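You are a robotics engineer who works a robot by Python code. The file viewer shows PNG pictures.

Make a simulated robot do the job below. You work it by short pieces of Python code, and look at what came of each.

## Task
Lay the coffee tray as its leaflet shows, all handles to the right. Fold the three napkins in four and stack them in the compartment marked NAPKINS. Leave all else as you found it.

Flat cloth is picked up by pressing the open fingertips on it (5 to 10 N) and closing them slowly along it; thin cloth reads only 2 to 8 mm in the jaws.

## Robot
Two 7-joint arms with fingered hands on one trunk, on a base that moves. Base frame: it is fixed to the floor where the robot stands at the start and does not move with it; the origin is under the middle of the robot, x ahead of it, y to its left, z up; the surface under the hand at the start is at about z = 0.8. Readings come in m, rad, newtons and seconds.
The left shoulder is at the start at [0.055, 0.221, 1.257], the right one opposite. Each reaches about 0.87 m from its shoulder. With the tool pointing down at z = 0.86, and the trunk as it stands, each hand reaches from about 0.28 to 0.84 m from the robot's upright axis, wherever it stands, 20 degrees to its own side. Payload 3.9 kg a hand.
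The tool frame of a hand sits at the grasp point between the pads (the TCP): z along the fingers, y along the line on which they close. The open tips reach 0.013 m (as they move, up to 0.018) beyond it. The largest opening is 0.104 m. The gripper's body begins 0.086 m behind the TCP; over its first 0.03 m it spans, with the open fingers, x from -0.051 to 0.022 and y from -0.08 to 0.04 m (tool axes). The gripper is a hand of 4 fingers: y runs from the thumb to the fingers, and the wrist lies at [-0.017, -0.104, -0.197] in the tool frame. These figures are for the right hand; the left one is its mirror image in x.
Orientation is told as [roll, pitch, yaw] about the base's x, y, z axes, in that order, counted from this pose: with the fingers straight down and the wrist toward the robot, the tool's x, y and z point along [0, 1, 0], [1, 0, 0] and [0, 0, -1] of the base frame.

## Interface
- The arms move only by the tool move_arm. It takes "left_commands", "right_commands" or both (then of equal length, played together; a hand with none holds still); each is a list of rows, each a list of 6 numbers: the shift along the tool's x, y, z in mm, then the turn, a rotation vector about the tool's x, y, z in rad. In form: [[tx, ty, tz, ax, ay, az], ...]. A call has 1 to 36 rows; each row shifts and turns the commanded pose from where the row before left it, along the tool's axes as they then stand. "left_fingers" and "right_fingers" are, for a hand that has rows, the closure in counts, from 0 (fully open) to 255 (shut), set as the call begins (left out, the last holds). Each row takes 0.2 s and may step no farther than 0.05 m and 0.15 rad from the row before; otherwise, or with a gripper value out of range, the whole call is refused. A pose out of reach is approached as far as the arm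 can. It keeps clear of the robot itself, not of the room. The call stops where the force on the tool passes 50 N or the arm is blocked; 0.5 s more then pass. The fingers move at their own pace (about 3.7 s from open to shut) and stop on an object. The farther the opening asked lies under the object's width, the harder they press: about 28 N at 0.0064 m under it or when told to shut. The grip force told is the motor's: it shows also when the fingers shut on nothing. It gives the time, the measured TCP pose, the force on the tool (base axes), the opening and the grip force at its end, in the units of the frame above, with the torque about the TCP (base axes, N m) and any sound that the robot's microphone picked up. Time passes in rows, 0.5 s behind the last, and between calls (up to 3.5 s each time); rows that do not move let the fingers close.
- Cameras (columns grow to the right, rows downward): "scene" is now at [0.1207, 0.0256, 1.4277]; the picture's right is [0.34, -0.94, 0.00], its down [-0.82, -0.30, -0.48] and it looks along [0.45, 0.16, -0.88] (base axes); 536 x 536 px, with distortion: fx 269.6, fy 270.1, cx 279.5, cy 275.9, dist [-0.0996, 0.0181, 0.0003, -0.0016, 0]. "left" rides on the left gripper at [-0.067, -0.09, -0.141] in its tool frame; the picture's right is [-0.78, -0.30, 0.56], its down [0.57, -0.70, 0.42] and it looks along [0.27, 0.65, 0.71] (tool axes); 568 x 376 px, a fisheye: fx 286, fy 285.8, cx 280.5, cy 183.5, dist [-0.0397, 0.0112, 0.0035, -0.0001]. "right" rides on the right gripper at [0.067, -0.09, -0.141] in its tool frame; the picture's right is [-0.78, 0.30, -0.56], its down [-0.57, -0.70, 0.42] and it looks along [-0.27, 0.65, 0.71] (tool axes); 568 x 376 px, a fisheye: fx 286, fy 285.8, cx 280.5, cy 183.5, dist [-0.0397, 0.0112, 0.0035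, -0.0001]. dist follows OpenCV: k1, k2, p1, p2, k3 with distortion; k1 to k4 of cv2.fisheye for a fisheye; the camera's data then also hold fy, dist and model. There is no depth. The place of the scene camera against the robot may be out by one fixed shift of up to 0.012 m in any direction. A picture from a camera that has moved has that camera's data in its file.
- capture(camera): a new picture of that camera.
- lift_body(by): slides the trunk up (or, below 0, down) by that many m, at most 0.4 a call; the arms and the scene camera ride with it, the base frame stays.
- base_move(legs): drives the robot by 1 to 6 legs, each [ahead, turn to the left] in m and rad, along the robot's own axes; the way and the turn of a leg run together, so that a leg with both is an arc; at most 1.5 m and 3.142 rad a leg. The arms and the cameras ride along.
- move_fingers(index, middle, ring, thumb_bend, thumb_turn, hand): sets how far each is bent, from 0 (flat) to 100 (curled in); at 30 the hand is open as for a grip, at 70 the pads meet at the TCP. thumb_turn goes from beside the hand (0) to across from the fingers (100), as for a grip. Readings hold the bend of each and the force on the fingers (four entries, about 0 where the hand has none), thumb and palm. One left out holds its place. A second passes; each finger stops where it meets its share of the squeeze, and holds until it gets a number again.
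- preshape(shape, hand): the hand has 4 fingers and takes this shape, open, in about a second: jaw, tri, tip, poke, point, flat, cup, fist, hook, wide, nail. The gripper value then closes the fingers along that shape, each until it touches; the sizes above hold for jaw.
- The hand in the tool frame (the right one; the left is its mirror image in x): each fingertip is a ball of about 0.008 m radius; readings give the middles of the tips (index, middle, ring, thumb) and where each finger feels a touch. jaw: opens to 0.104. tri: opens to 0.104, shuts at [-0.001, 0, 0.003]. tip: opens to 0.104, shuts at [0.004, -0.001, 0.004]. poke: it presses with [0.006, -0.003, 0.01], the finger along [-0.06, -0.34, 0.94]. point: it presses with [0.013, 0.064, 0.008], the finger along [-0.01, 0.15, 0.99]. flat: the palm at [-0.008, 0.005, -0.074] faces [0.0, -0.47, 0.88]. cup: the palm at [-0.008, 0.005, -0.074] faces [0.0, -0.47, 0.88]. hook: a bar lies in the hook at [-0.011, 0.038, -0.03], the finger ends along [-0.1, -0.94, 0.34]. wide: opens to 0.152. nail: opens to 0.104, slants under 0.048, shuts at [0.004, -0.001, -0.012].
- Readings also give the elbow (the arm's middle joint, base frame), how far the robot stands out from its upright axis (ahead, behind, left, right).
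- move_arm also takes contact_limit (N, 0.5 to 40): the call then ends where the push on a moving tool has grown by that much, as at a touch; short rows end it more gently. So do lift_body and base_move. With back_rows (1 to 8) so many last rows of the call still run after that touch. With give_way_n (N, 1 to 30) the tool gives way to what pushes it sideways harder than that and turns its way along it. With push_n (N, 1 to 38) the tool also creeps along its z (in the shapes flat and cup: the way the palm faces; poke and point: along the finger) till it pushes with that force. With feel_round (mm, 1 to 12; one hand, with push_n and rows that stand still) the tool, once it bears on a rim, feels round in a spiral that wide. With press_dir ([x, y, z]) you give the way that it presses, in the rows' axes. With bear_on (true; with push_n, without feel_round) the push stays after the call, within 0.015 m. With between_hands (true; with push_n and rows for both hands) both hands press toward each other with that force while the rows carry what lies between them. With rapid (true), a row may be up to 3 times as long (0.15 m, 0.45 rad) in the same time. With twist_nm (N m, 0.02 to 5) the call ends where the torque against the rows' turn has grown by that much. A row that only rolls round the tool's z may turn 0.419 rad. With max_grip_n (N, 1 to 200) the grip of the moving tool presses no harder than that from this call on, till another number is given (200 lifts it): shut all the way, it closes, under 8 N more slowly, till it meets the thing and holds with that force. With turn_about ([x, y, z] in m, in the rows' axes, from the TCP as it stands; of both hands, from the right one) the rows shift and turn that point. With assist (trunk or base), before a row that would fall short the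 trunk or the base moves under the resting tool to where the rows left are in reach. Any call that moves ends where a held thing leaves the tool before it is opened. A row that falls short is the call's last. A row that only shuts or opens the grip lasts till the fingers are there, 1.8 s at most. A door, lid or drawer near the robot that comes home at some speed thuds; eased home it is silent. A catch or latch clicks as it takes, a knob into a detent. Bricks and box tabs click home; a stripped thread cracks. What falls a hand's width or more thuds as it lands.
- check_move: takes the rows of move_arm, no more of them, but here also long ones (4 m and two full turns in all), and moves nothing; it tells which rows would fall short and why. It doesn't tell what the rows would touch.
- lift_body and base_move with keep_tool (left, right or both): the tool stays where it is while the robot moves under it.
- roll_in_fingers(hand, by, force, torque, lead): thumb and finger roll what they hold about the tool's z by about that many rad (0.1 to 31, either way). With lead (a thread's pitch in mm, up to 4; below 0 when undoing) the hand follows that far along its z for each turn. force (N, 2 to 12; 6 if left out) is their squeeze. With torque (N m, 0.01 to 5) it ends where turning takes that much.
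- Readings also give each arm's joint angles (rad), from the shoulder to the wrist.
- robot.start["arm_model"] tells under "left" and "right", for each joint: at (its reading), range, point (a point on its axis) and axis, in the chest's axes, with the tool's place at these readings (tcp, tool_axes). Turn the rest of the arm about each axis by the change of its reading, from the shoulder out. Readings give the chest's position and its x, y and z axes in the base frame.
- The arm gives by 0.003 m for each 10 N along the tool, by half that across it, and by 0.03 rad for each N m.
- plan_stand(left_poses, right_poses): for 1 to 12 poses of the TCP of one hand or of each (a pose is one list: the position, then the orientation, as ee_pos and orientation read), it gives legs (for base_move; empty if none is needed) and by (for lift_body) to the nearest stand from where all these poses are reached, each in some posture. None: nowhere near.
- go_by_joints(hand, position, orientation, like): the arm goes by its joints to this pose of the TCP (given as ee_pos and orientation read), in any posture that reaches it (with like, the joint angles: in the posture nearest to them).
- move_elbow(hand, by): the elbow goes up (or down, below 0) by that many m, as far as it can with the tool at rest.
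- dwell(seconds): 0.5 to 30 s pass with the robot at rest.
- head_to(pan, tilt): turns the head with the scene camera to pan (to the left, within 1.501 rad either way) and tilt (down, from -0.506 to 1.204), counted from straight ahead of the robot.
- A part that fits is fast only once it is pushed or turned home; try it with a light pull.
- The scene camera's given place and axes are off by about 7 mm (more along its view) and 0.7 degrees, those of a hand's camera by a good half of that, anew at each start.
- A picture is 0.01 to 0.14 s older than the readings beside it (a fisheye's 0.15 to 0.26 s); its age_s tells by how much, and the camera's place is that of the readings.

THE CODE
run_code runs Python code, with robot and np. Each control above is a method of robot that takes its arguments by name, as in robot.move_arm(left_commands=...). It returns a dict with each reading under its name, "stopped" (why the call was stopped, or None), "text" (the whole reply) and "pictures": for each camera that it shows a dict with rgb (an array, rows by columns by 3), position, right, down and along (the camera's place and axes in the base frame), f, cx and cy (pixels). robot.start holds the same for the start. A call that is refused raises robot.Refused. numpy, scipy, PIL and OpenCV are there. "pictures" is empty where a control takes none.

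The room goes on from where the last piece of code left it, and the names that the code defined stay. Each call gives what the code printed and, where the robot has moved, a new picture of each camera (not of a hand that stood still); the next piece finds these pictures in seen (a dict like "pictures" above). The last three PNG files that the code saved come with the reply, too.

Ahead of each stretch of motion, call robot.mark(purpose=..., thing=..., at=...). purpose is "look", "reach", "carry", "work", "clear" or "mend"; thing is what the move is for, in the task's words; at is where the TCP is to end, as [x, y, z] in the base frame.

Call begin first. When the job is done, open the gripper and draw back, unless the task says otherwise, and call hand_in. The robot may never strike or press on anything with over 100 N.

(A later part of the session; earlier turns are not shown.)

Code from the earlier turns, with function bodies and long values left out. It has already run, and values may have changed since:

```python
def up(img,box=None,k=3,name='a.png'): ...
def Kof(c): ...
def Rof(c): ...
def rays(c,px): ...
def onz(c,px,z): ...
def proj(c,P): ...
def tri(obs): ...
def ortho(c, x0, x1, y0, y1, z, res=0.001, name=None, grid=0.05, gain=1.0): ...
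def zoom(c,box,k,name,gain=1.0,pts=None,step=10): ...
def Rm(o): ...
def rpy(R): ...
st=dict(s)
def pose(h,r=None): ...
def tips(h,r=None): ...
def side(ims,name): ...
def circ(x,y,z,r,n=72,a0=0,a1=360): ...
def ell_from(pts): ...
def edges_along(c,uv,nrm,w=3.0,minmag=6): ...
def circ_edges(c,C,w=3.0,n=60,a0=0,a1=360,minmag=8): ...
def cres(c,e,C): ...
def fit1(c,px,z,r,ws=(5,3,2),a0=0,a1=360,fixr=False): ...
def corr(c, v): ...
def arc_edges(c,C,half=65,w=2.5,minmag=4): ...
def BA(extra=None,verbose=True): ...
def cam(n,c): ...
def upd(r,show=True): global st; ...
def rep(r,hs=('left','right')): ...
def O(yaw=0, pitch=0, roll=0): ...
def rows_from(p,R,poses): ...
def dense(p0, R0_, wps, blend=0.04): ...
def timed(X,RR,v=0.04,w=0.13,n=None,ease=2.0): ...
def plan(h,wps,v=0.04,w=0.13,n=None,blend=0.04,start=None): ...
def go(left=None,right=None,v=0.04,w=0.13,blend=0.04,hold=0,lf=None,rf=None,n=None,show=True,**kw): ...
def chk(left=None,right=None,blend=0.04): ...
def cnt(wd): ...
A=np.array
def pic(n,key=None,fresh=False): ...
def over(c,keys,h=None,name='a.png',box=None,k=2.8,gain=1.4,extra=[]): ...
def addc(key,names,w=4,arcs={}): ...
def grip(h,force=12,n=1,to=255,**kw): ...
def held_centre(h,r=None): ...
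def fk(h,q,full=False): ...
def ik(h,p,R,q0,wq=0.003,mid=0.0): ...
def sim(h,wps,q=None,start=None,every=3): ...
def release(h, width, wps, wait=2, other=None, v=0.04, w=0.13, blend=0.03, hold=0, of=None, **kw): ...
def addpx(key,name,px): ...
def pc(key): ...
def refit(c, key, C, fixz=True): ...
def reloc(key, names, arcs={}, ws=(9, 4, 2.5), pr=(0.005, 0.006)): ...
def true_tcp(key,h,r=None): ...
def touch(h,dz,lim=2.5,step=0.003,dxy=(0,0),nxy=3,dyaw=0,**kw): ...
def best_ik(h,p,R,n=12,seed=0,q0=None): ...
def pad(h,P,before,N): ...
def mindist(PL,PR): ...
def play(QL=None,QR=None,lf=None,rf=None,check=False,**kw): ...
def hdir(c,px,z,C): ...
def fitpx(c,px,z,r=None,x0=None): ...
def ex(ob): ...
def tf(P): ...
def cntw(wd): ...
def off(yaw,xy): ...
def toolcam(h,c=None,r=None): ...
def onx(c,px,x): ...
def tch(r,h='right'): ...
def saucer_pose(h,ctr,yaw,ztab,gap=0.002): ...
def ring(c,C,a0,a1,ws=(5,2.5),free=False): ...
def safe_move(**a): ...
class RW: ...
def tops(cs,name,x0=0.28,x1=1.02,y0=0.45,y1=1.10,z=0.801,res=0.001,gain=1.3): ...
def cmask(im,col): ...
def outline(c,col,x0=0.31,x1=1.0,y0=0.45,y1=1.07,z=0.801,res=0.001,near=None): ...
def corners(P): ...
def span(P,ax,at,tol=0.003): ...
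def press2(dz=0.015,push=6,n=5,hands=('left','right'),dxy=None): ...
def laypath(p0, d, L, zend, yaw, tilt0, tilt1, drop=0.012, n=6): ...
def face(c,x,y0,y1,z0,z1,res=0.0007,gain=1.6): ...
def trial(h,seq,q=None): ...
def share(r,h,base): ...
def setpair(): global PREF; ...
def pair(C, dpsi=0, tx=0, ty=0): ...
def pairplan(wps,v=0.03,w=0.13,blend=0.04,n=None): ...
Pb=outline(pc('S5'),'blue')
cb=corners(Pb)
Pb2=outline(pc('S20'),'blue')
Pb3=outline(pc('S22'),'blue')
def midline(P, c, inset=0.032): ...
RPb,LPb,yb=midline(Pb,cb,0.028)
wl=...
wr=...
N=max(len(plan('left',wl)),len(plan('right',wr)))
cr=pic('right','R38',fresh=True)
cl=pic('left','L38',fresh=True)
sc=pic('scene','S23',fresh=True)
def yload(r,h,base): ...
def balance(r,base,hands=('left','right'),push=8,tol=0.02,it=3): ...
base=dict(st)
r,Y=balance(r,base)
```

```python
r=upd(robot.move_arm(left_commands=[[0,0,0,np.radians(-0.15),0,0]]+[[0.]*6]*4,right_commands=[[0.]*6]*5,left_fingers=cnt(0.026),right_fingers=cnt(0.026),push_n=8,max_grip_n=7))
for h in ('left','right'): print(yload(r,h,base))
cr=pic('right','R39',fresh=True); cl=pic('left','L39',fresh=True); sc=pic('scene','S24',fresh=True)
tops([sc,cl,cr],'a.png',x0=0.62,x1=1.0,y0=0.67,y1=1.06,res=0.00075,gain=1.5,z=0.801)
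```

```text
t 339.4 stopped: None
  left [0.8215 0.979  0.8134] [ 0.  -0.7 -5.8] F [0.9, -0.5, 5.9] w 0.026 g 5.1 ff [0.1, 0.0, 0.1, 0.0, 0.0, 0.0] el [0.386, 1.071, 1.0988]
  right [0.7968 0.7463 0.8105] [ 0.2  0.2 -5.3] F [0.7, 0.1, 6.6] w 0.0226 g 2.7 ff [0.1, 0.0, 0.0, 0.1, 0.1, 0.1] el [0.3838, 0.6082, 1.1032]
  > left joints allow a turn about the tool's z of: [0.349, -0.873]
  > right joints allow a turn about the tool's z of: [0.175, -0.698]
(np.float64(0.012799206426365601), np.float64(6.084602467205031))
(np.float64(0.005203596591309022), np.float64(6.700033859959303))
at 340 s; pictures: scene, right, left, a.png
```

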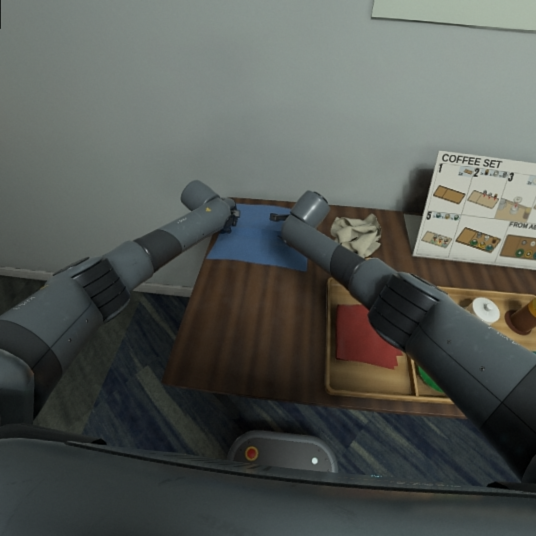

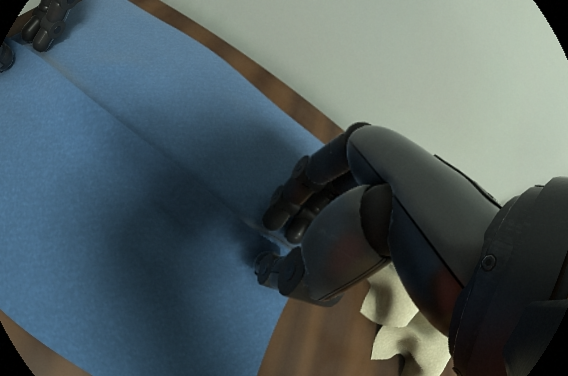

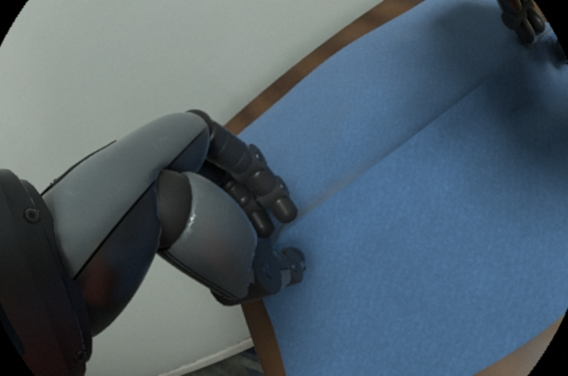

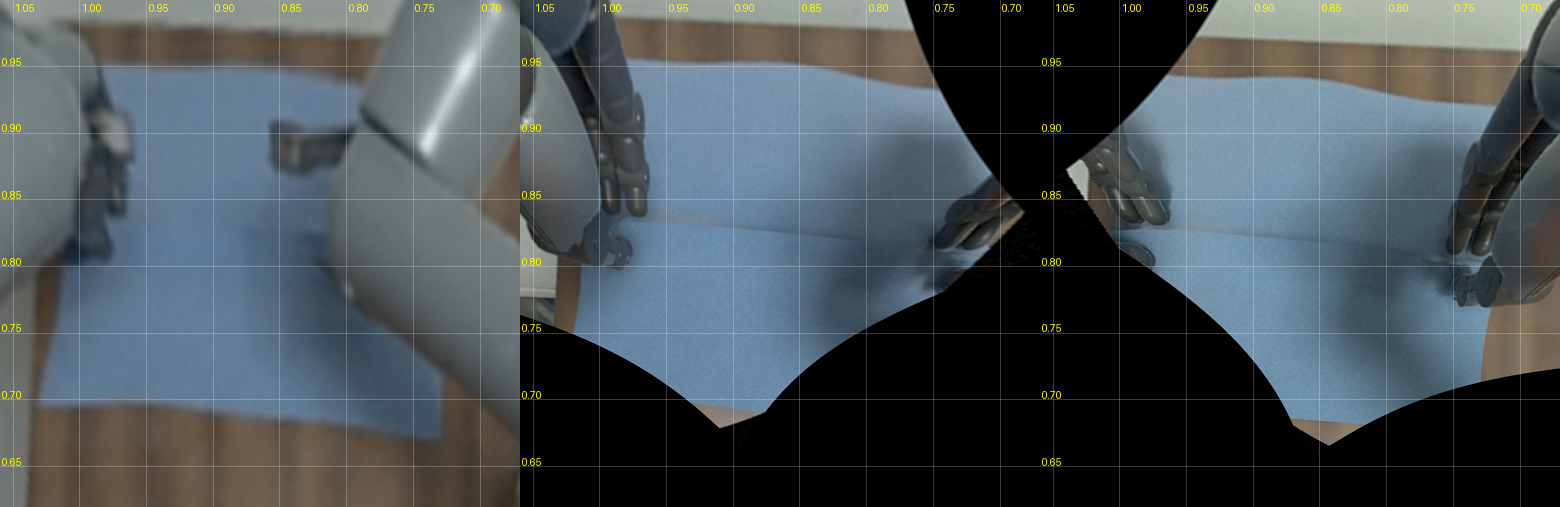

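```python
r=upd(robot.move_arm(left_commands=[[0.]*6]*5,right_commands=[[0.]*6]*5,left_fingers=255,right_fingers=255,push_n=7,max_grip_n=15))
for h in ('left','right'): tch(r,h)
cr=pic('right','R40',fresh=True); cl=pic('left','L40',fresh=True); sc=pic('scene','S25',fresh=True)
tops([sc,cl,cr],'a.png',x0=0.62,x1=1.0,y0=0.67,y1=1.06,res=0.00075,gain=1.5,z=0.801)
side([zoom(cl,(200,140,380,320),3.5,None,gain=1.6),zoom(cr,(190,140,370,320),3.5,None,gain=1.6)],'c.png')
```

```text
t 341.2 stopped: None
  left [0.8216 0.9786 0.8138] [-0.1 -0.8 -5.8] F [0.1, -1.2, 8.1] w 0.0078 g 15.3 ff [0.0, 0.0, 0.0, 0.0, 0.0, 0.1] el [0.386, 1.0701, 1.0989]
  right [0.7973 0.7462 0.8104] [ 0.3 -0.1 -5.2] F [1.7, -0.6, 8.4] w 0.0058 g 14.7 ff [1.0, 0.1, 0.0, 0.0, 0.1, 0.0] el [0.3842, 0.609, 1.1039]
  > left joints allow a turn about the tool's z of: [0.349, -0.873]
  > right joints allow a turn about the tool's z of: [0.175, -0.698]
   tips [[-0.0084, 0.0086, 0.0036], [0.0109, 0.0062, 0.0019], [0.03, -0.0052, -0.0631], [-0.0019, -0.0053, 0.0002]] [70.0, 71.0, 100.0, 67.0, 100.0] []
   tips [[0.0067, 0.0073, 0.0026], [-0.0111, 0.0058, 0.0021], [-0.0302, -0.0043, -0.0643], [0.0001, -0.0073, 0.0013]] [70.0, 71.0, 100.0, 68.0, 100.0] ['right_touch: [[0.0118, 0.0083, 0.0126], -, -, -]']
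at 341 s; pictures: scene, right, left, a.png, c.png
```

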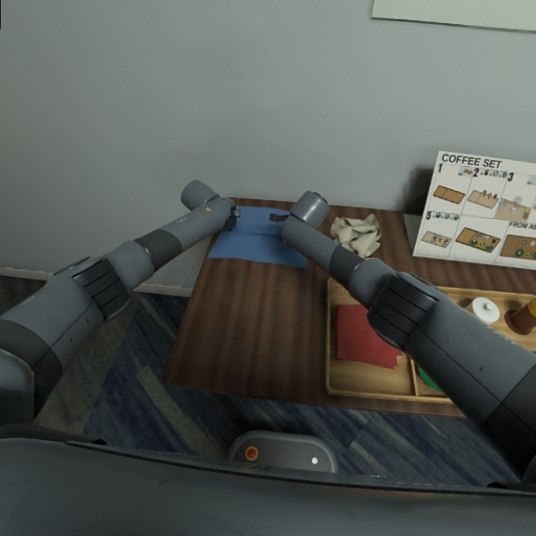

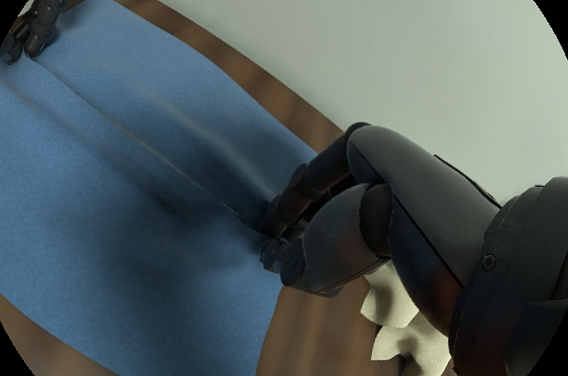

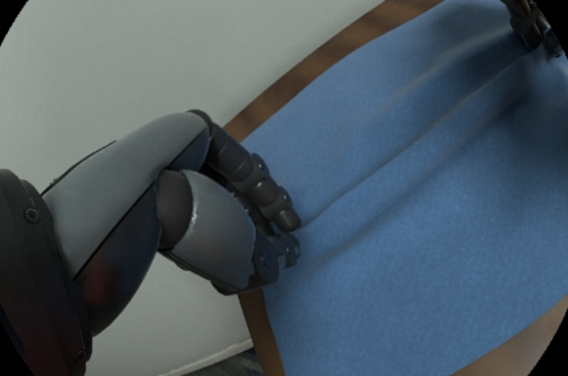

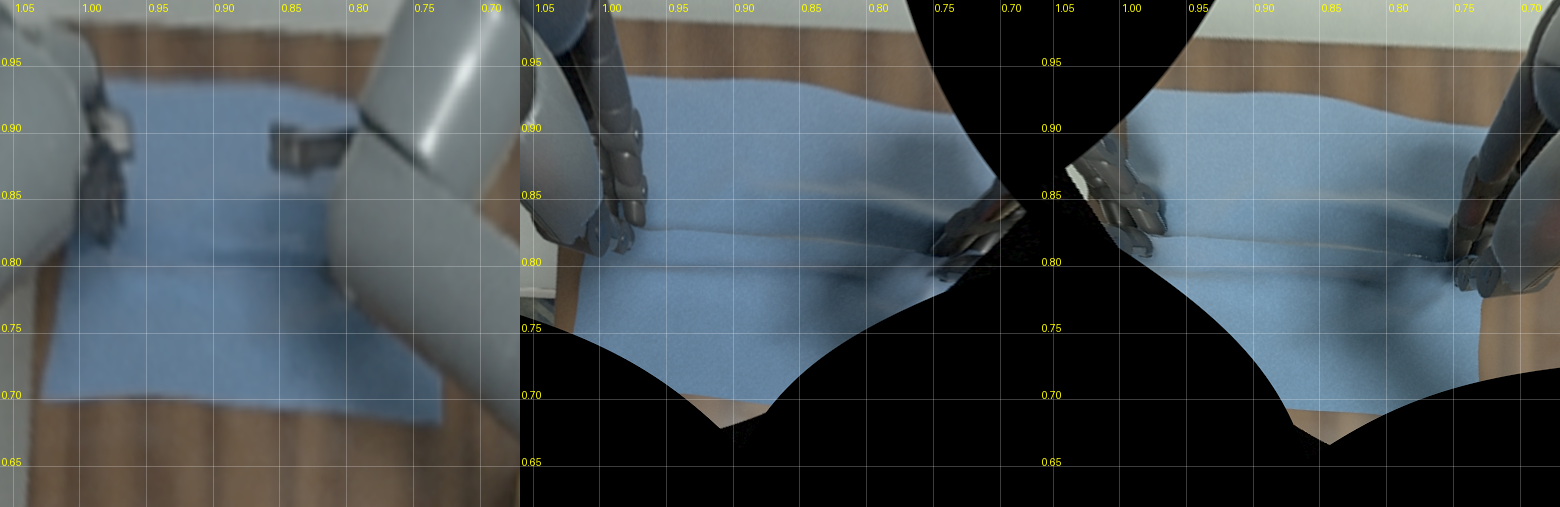

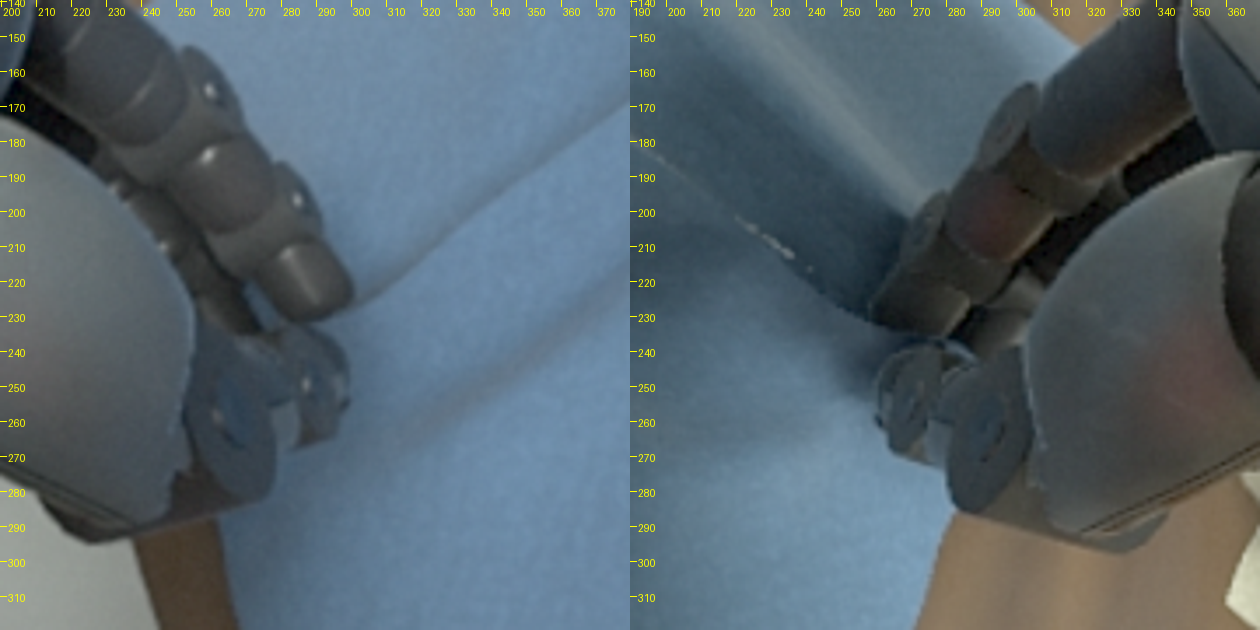

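```python
robot.mark(purpose='work',thing='blue napkin',at=[0.81,0.862,0.96])
C=setpair()
QL,QR=pairplan([(C+[0,0,0.045],0)],v=0.014)
r=play(QL,QR)
for h in ('left','right'): tch(r,h)
cr=pic('right','R41',fresh=True); cl=pic('left','L41',fresh=True); sc=pic('scene','S26',fresh=True)
tops([sc,cl,cr],'a.png',x0=0.62,x1=1.0,y0=0.67,y1=1.06,res=0.00075,gain=1.5,z=0.801)
side([zoom(cl,(200,140,380,320),3.5,None,gain=1.6),zoom(cr,(190,140,370,320),3.5,None,gain=1.6)],'c.png')
```

```text
t 343.1 stopped: None
  left [0.8214 0.98   0.8524] [ 0.  -0.4 -5.6] F [-0.7, -1.6, -0.1] w 0.0025 g 15.6 ff [0.1, 0.0, 0.0, 0.1, 0.1, 0.0] el [0.382, 1.0919, 1.108]
  right [0.7976 0.745  0.8496] [ 0.1  0.5 -5.4] F [0.3, 1.3, 0.0] w 0.005 g 14.2 ff [0.0, 0.1, 0.1, 0.0, 0.0, 0.0] el [0.3861, 0.5801, 1.097]
  > left joints allow a turn about the tool's z of: [0.698, -0.873]
  > right joints allow a turn about the tool's z of: [0.349, -0.873]
   tips [[-0.0069, 0.0068, 0.004], [0.0115, 0.0044, 0.0021], [0.03, -0.0052, -0.0631], [-0.0001, -0.0067, 0.0013]] [70.0, 71.0, 100.0, 69.0, 100.0] []
   tips [[0.0068, 0.0068, 0.0039], [-0.0111, 0.0058, 0.0021], [-0.0302, -0.0043, -0.0643], [0.0001, -0.0073, 0.0013]] [70.0, 71.0, 100.0, 68.0, 100.0] []
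at 343 s; pictures: scene, right, left, a.png, c.png
```

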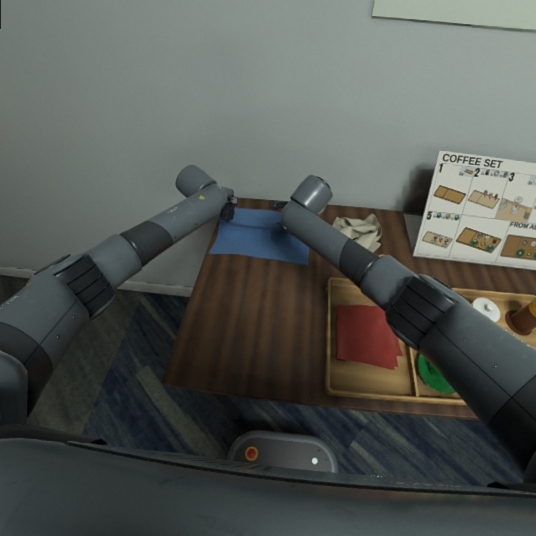

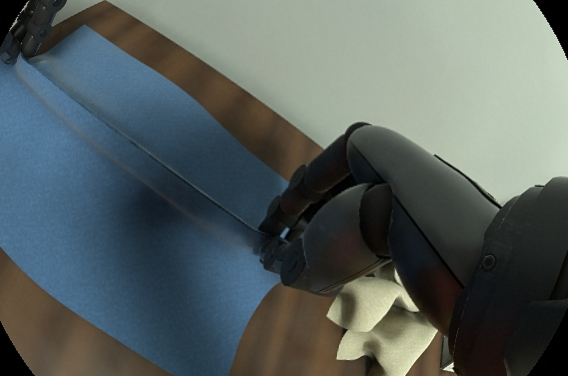

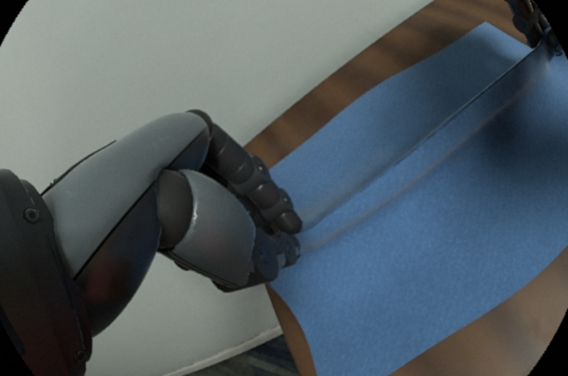

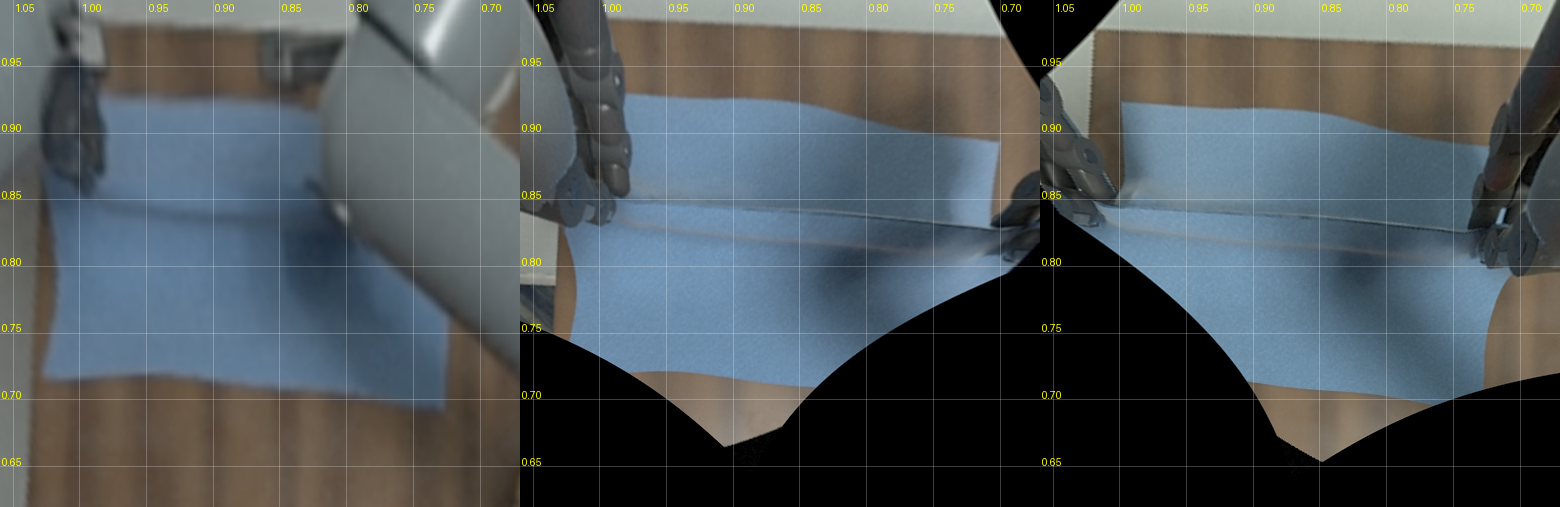

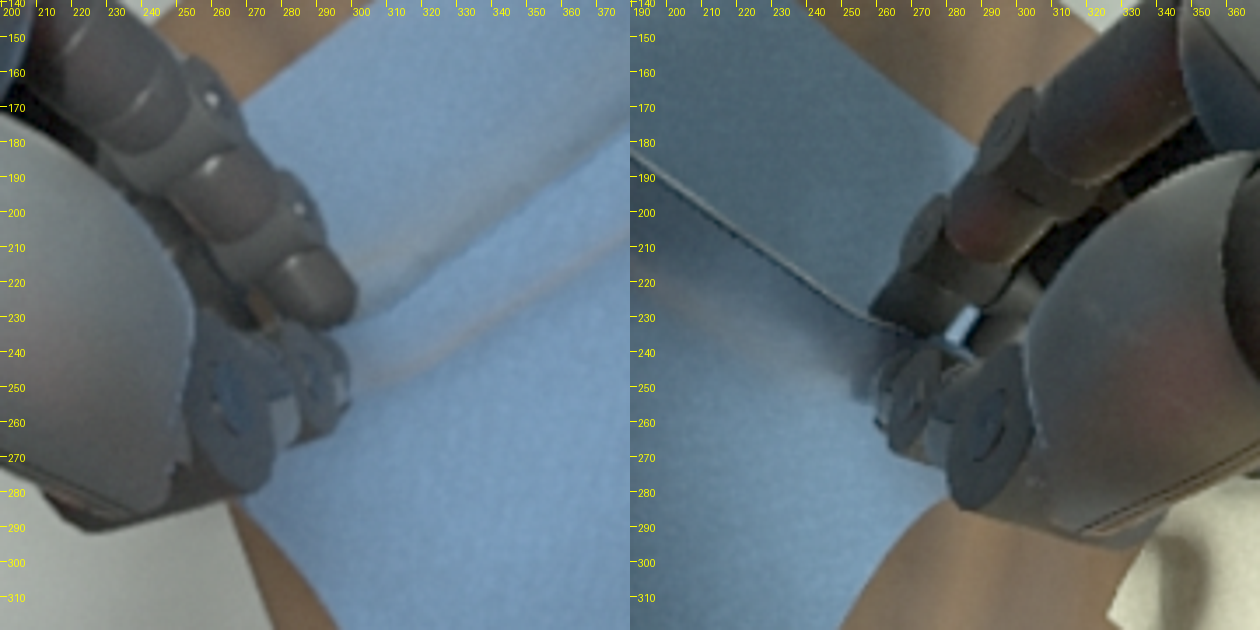

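```python
robot.mark(purpose='mend',thing='blue napkin',at=[0.81,0.862,0.812])
a={}
for h,dz in (('left',0.034),('right',0.035)):
    p,R=pose(h); a[h+'_commands']=rows_from(p,R,[(p+[0,0,-dz*f],R) for f in (0.3,0.6,0.85,1)])+[[0.]*6]*3
r=upd(robot.move_arm(**a,push_n=7))
for h in ('left','right'): print(yload(r,h,base))
cr=pic('right','R42',fresh=True); cl=pic('left','L42',fresh=True); sc=pic('scene','S27',fresh=True)
tops([sc,cl,cr],'a.png',x0=0.62,x1=1.0,y0=0.67,y1=1.06,res=0.00075,gain=1.5,z=0.801)
```

```text
t 345.1 stopped: None
  left [0.8221 0.9789 0.8171] [ 0.  -0.8 -5.7] F [0.5, -1.8, 7.3] w 0.0029 g 14.9 ff [0.0, 0.1, 0.1, 0.0, 0.0, 0.0] el [0.3851, 1.0711, 1.0991]
  right [0.797  0.7457 0.8109] [ 0.2  0.1 -5.3] F [-0.3, 0.3, 6.9] w 0.0051 g 15.2 ff [0.0, 0.1, 0.0, 0.0, 0.1, 0.0] el [0.3839, 0.609, 1.103]
  > left joints allow a turn about the tool's z of: [0.349, -0.873]
  > right joints allow a turn about the tool's z of: [0.175, -0.698]
(np.float64(-0.004230460075638484), np.float64(7.48699856979864))
(np.float64(0.004198142726759243), np.float64(6.997340469269446))
at 345 s; pictures: scene, right, left, a.png
```

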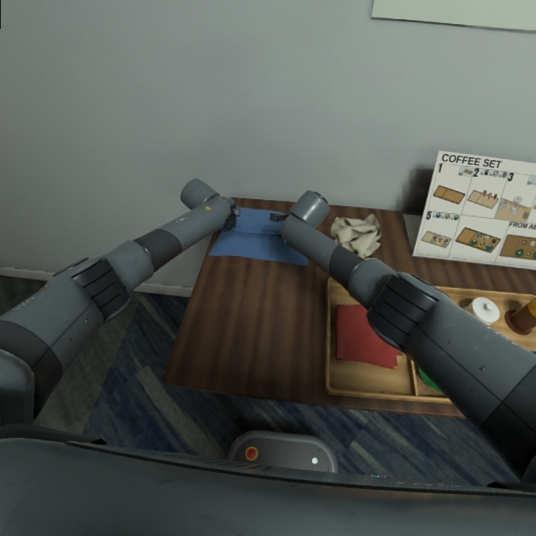

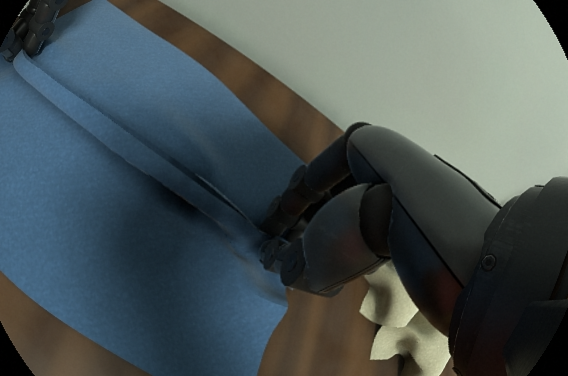

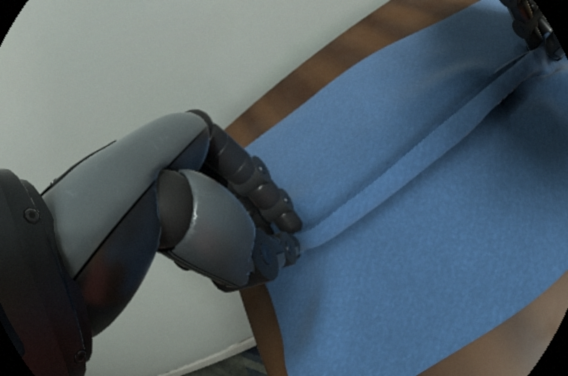

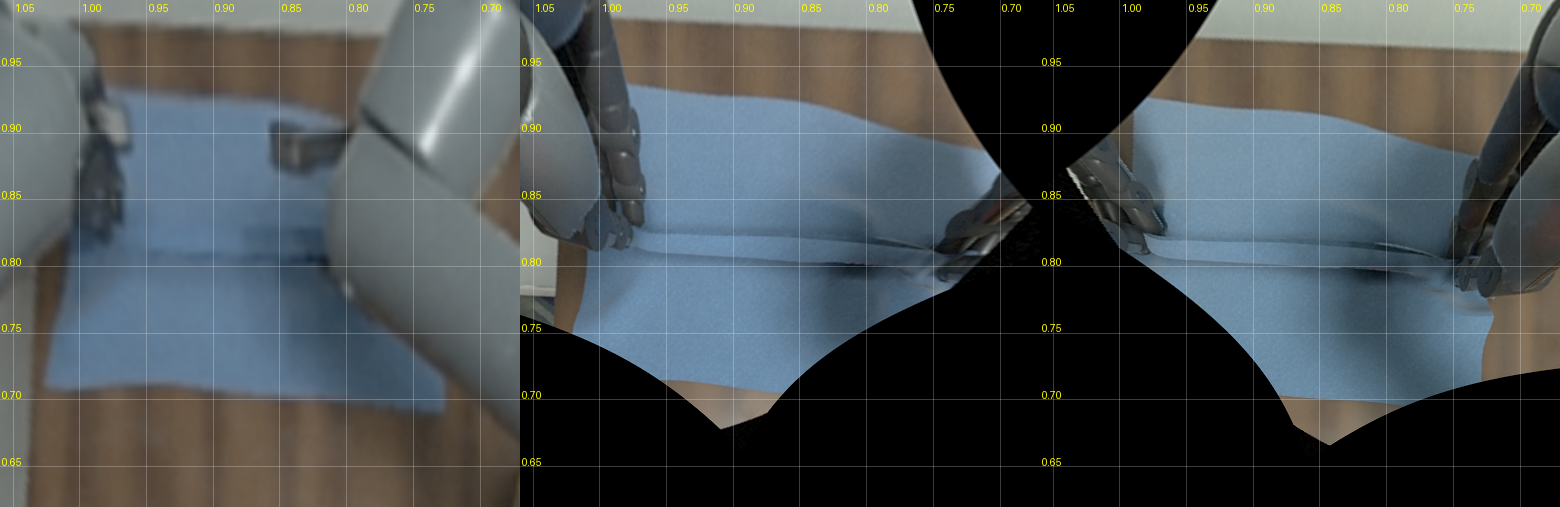

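```python
r=upd(robot.move_arm(left_commands=[[0.]*6]*10,right_commands=[[0.]*6]*10,left_fingers=cnt(0.06),right_fingers=cnt(0.06),push_n=6))
for h in ('left','right'): print(yload(r,h,base)); tch(r,h)
cr=pic('right','R43',fresh=True); cl=pic('left','L43',fresh=True); sc=pic('scene','S28',fresh=True)
tops([sc,cl,cr],'a.png',x0=0.62,x1=1.0,y0=0.67,y1=1.06,res=0.00075,gain=1.5,z=0.801)
```

```text
t 348.6 stopped: None
  left [0.8212 0.9806 0.8145] [ 0.2 -0.8 -5.7] F [-1.9, -0.2, 6.7] w 0.0604 g 0.2 ff [0.0, 0.0, 0.0, 0.1, 0.3, 0.0] el [0.3838, 1.071, 1.0982]
  right [0.7973 0.7452 0.8114] [ 0.1  0.3 -5.3] F [1.2, -0.3, 4.5] w 0.0331 g 0.9 ff [0.0, 0.0, 0.0, 0.1, 0.0, 0.0] el [0.3841, 0.6099, 1.104]
  > left joints allow a turn about the tool's z of: [0.349, -0.873]
  > right joints allow a turn about the tool's z of: [0.175, -0.698]
(np.float64(0.01751598144723826), np.float64(6.924144097077266))
   tips [[-0.0107, 0.0385, 0.0035], [0.0109, 0.0377, 0.0033], [0.0296, -0.0073, -0.0539], [0.0001, -0.0392, 0.0037]] [47.0, 47.0, 95.0, 47.0, 100.0] []
(np.float64(-0.006828676121941902), np.float64(4.6044939645692375))
   tips [[0.0091, 0.0253, 0.0033], [-0.0112, 0.0241, 0.004], [-0.0295, -0.0064, -0.0551], [0.0001, -0.0228, 0.0023]] [57.0, 58.0, 96.0, 58.0, 100.0] []
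at 349 s; pictures: scene, right, left, a.png
```

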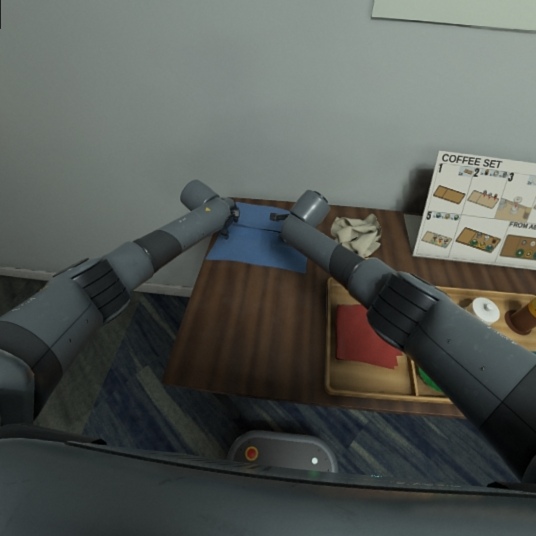

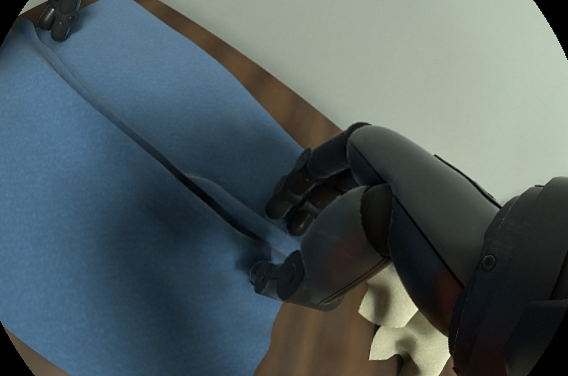

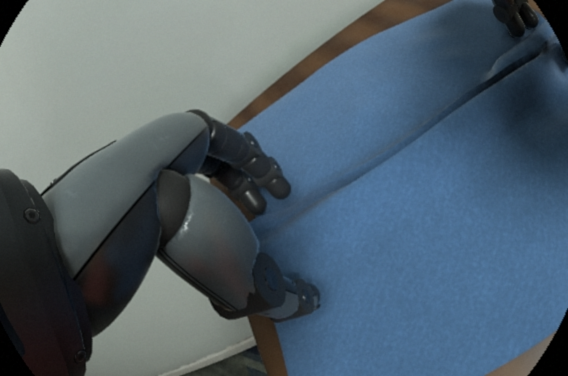

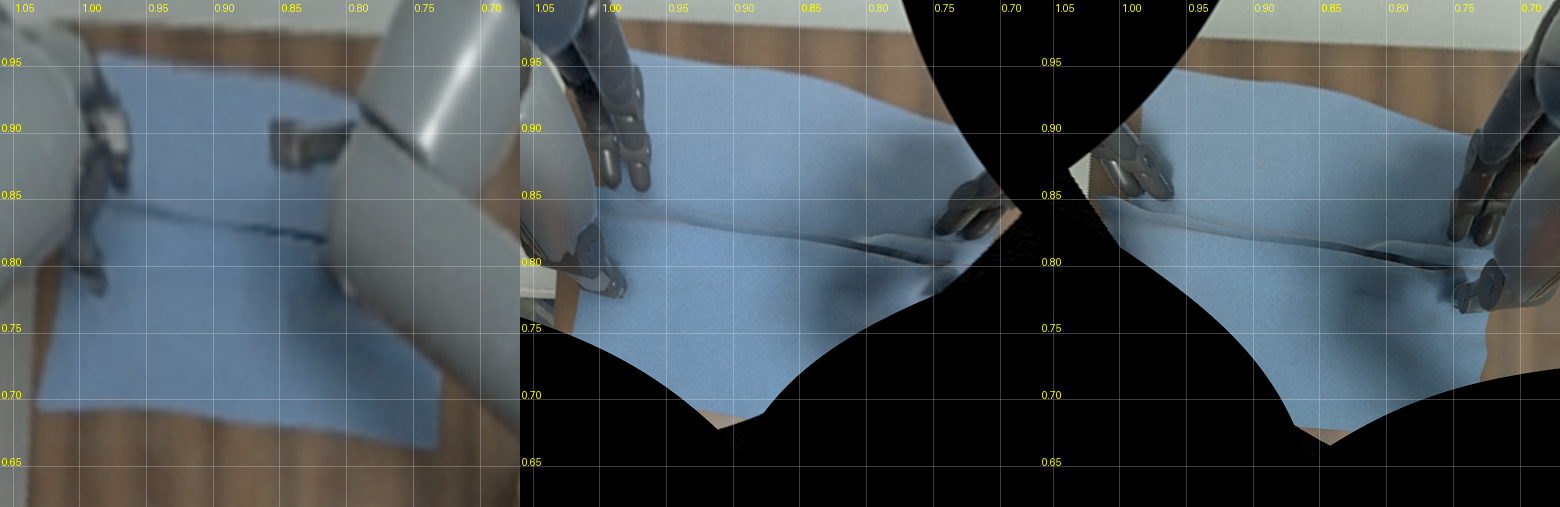

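```python
side([zoom(cl,(200,130,400,330),3.5,None,gain=1.6),zoom(cr,(150,130,350,330),3.5,None,gain=1.8)],'c.png')
side([zoom(cl,(440,0,568,128),5,None,gain=1.8),zoom(cr,(0,0,128,128),5,None,gain=1.6)],'b.png')
print(r['text'])
```

```text
time_s: 348.6
left_ee_pos: [0.8212, 0.9806, 0.8145]
left_orientation: [0.004, -0.014, -0.1]
left_force: [-1.9, -0.2, 6.7]
left_mean force: [-0.44, -0.38, 6.16]
left_ft_torque: [0.05, -0.15, 0.02]
left_grip_width: 0.0604
left_grasp_force: 0.2
left_shape: tri
left_bend: [47.0, 47.0, 95.0, 47.0, 100.0]
left_finger forces: [0.0, 0.0, 0.0, 0.1, 0.3, 0.0]
left_fingertips: [[-0.0107, 0.0385, 0.0035], [0.0109, 0.0377, 0.0033], [0.0296, -0.0073, -0.0539], [0.0001, -0.0392, 0.0037]]
left_joint angles: [0.826, 0.52, -0.887, 0.887, 0.686, -0.693, 0.525]
left_elbow: [0.3838, 1.071, 1.0982]
right_ee_pos: [0.7973, 0.7452, 0.8114]
right_orientation: [0.002, 0.005, -0.092]
right_force: [1.2, -0.3, 4.5]
right_mean force: [1.58, -0.44, 6.17]
right_ft_torque: [0.06, 0.03, 0.04]
right_grip_width: 0.0331
right_grasp_force: 0.9
right_shape: tri
right_bend: [57.0, 58.0, 96.0, 58.0, 100.0]
right_finger forces: [0.0, 0.0, 0.0, 0.1, 0.0, 0.0]
right_fingertips: [[0.0091, 0.0253, 0.0033], [-0.0112, 0.0241, 0.004], [-0.0295, -0.0064, -0.0551], [0.0001, -0.0228, 0.0023]]
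right_joint angles: [0.997, -0.028, -0.894, 0.497, 0.262, -0.817, 1.009]
right_elbow: [0.3841, 0.6099, 1.104]
left joints allow a turn about the tool's z of: [0.349, -0.873]
right joints allow a turn about the tool's z of: [0.175, -0.698]
trunk travel left (down, up): [-0.704, 0.236]
robot x, y, heading: [0.0685, 0.7669, -0.027]
stands out: [0.82, 0.24, 0.39, 0.3]
chest position: [0.0653, 0.7659, 1.2522]
chest axes: [[0.9997, -0.0257, 0.0016], [0.0257, 0.9997, 0.0002], [-0.0016, -0.0002, 1.0]]
head pan, tilt: [0.099, 0.951]
at 349 s; pictures: c.png, b.png
```

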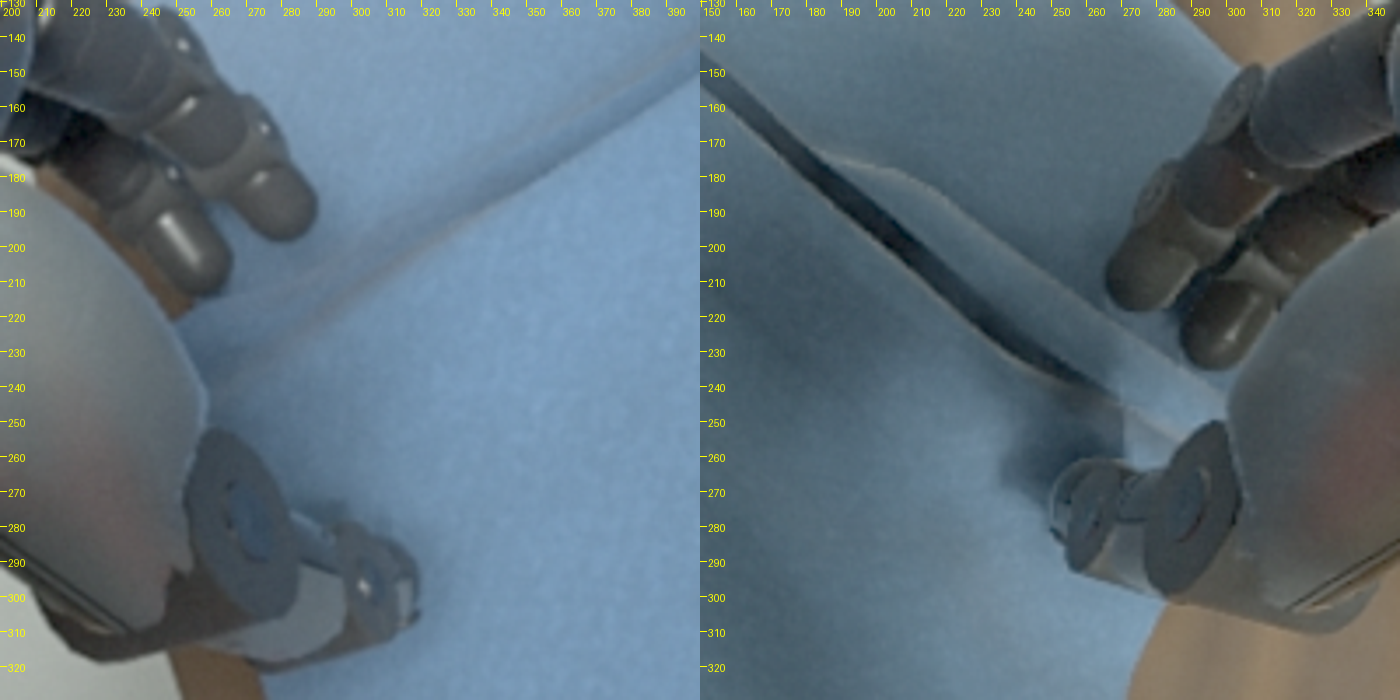

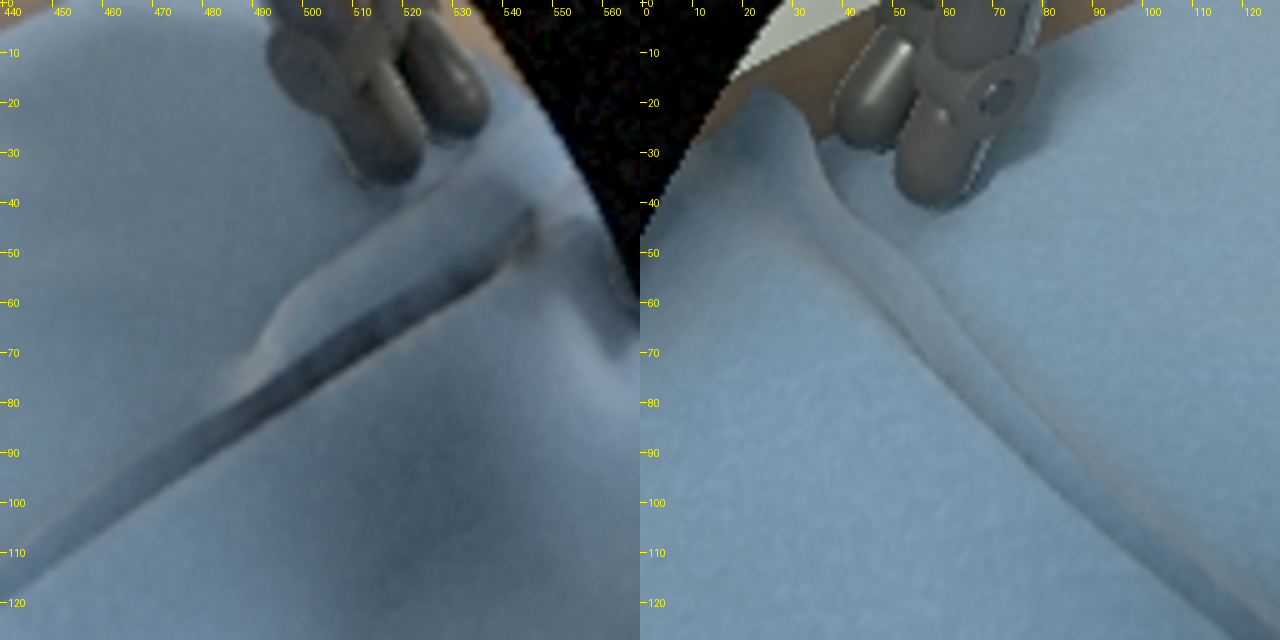

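```python
p,R=pose('right')
a=rows_from(p,R,[(p+[0,0,0.012],R),(p+[-0.003,0,0.013],R),(p+[-0.007,0,0.013],R),(p+[-0.008,0,0.012],R),(p+[-0.008,0,0.005],R)])
r=upd(robot.move_arm(right_commands=a,right_fingers=cnt(0.062)),False)
r=upd(robot.move_arm(right_commands=[[0.]*6]*4,push_n=5)); print(yload(r,'right',base))
cr=pic('right','R44',fresh=True); cl=pic('left','L44',fresh=True); sc=pic('scene','S29',fresh=True)
tops([sc,cl,cr],'a.png',x0=0.62,x1=1.0,y0=0.67,y1=1.06,res=0.00075,gain=1.5,z=0.801)
zoom(cr,(150,130,350,340),4,'c.png',gain=1.8)
```

```text
t 351.4 stopped: None
  left [0.8216 0.9806 0.8147] [ 0.2 -0.9 -5.7] F [-1.0, -0.3, 6.1] w 0.0592 g 0.0 ff [0.1, 0.1, 0.0, 0.1, 0.1, 0.0] el [0.3838, 1.071, 1.0982]
  right [0.7891 0.7457 0.8116] [ 0.1  0.1 -5.3] F [0.3, -0.9, 4.4] w 0.0621 g 0.1 ff [0.0, 0.0, 0.0, 0.1, 0.0, 0.0] el [0.379, 0.595, 1.0912]
  > right joints allow a turn about the tool's z of: [0.175, -0.698]
(np.float64(-0.003954868515052027), np.float64(4.501504696512423))
at 351 s; pictures: scene, right, a.png, c.png
```

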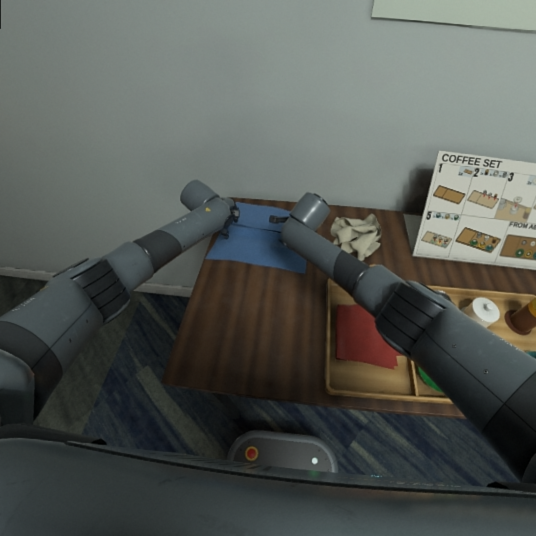

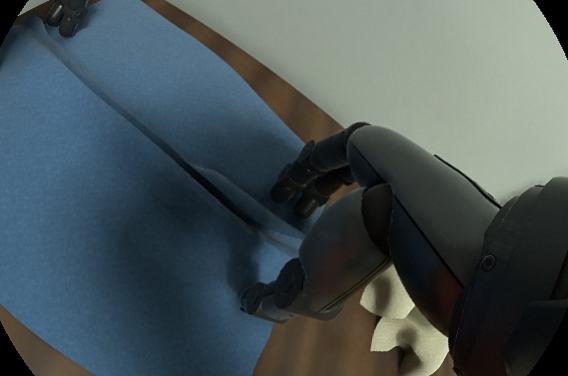

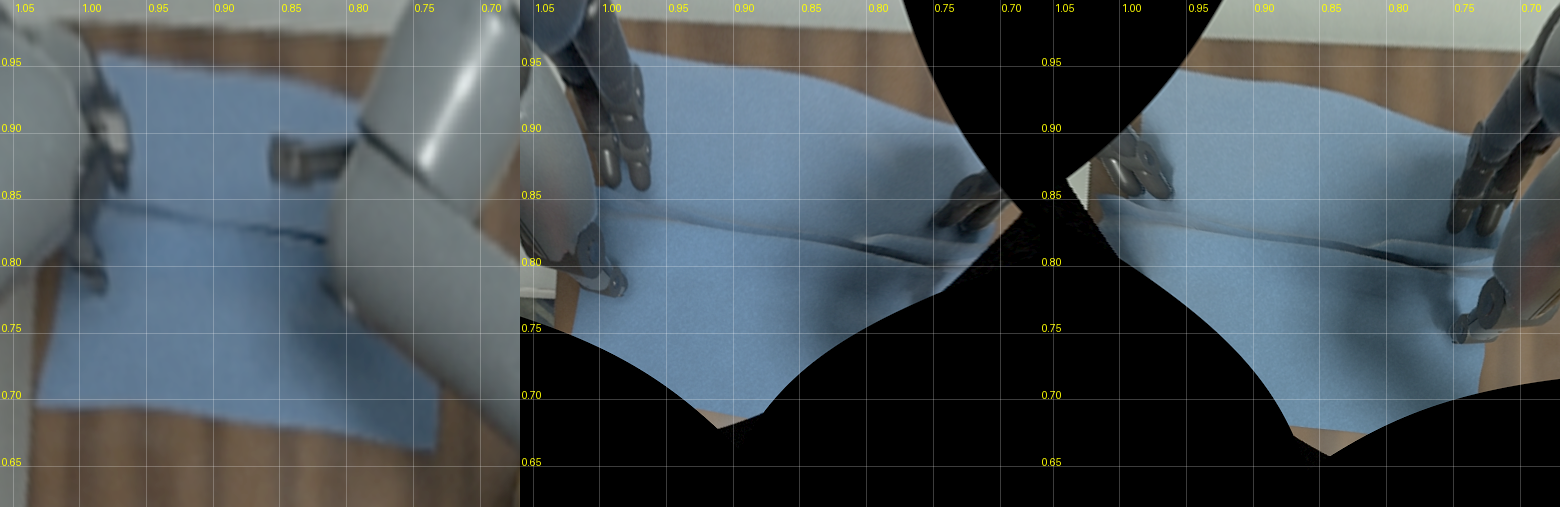

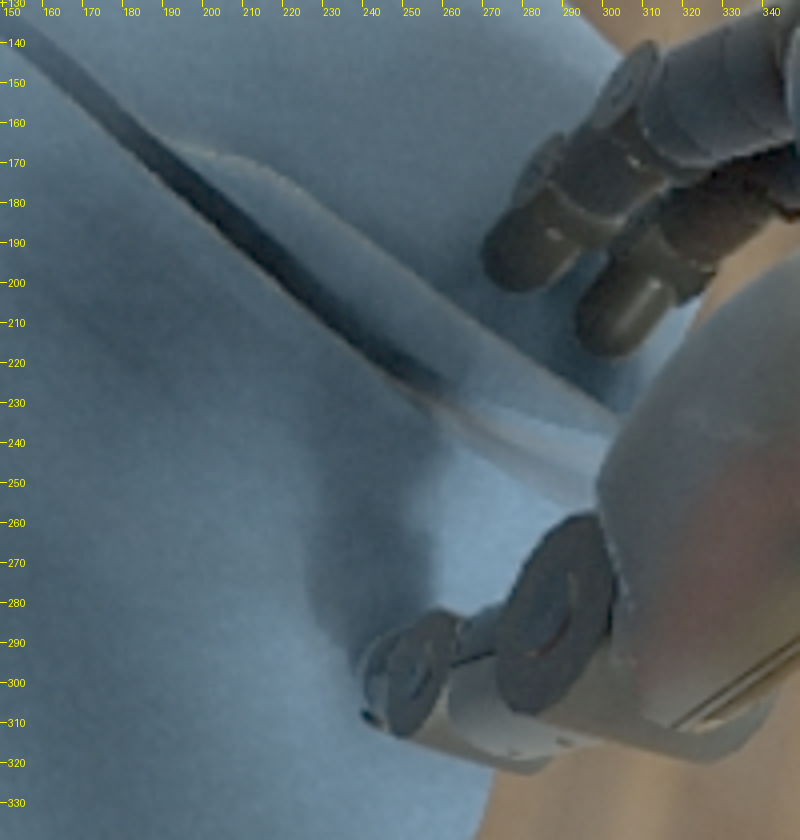

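```python
r=upd(robot.move_arm(left_commands=[[0.]*6]*8,right_commands=[[0.]*6]*8,left_fingers=cnt(0.078),right_fingers=0,push_n=5))
for h in ('left','right'): print(yload(r,h,base)); tch(r,h)
cr=pic('right','R45',fresh=True); cl=pic('left','L45',fresh=True); sc=pic('scene','S30',fresh=True)
tops([sc,cl,cr],'a.png',x0=0.62,x1=1.0,y0=0.67,y1=1.06,res=0.00075,gain=1.5,z=0.801)
side([zoom(cl,(200,130,400,350),3.5,None,gain=1.6),zoom(cr,(150,130,350,350),3.5,None,gain=1.8)],'c.png')
```

```text
t 354.1 stopped: None
  left [0.8211 0.9811 0.8142] [ 0.2 -0.8 -5.7] F [-1.0, 0.2, 4.0] w 0.0778 g 0.1 ff [0.0, 0.0, 0.1, 0.1, 0.1, 0.1] el [0.3838, 1.071, 1.0982]
  right [0.7902 0.7452 0.8106] [ 0.  -0.4 -5.3] F [1.2, -0.4, 5.9] w 0.0983 g 0.1 ff [0.1, 0.0, 0.1, 0.0, 0.0, 0.1] el [0.378, 0.595, 1.0899]
  > left joints allow a turn about the tool's z of: [0.349, -0.873]
  > right joints allow a turn about the tool's z of: [0.175, -0.698]
(np.float64(0.03363699731592602), np.float64(4.21050139059767))
   tips [[-0.0109, 0.0469, 0.004], [0.0113, 0.0487, 0.0027], [0.0296, -0.0073, -0.0539], [-0.0005, -0.0479, 0.0028]] [40.0, 39.0, 95.0, 40.0, 99.0] []
(np.float64(0.05777876944003755), np.float64(5.993450265211001))
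   tips [[0.012, 0.059, 0.0035], [-0.0113, 0.0593, 0.0049], [-0.03, -0.006, -0.054], [0.0006, -0.0599, 0.0008]] [31.0, 31.0, 95.0, 13.0, 97.0] []
at 354 s; pictures: scene, right, left, a.png, c.png
```

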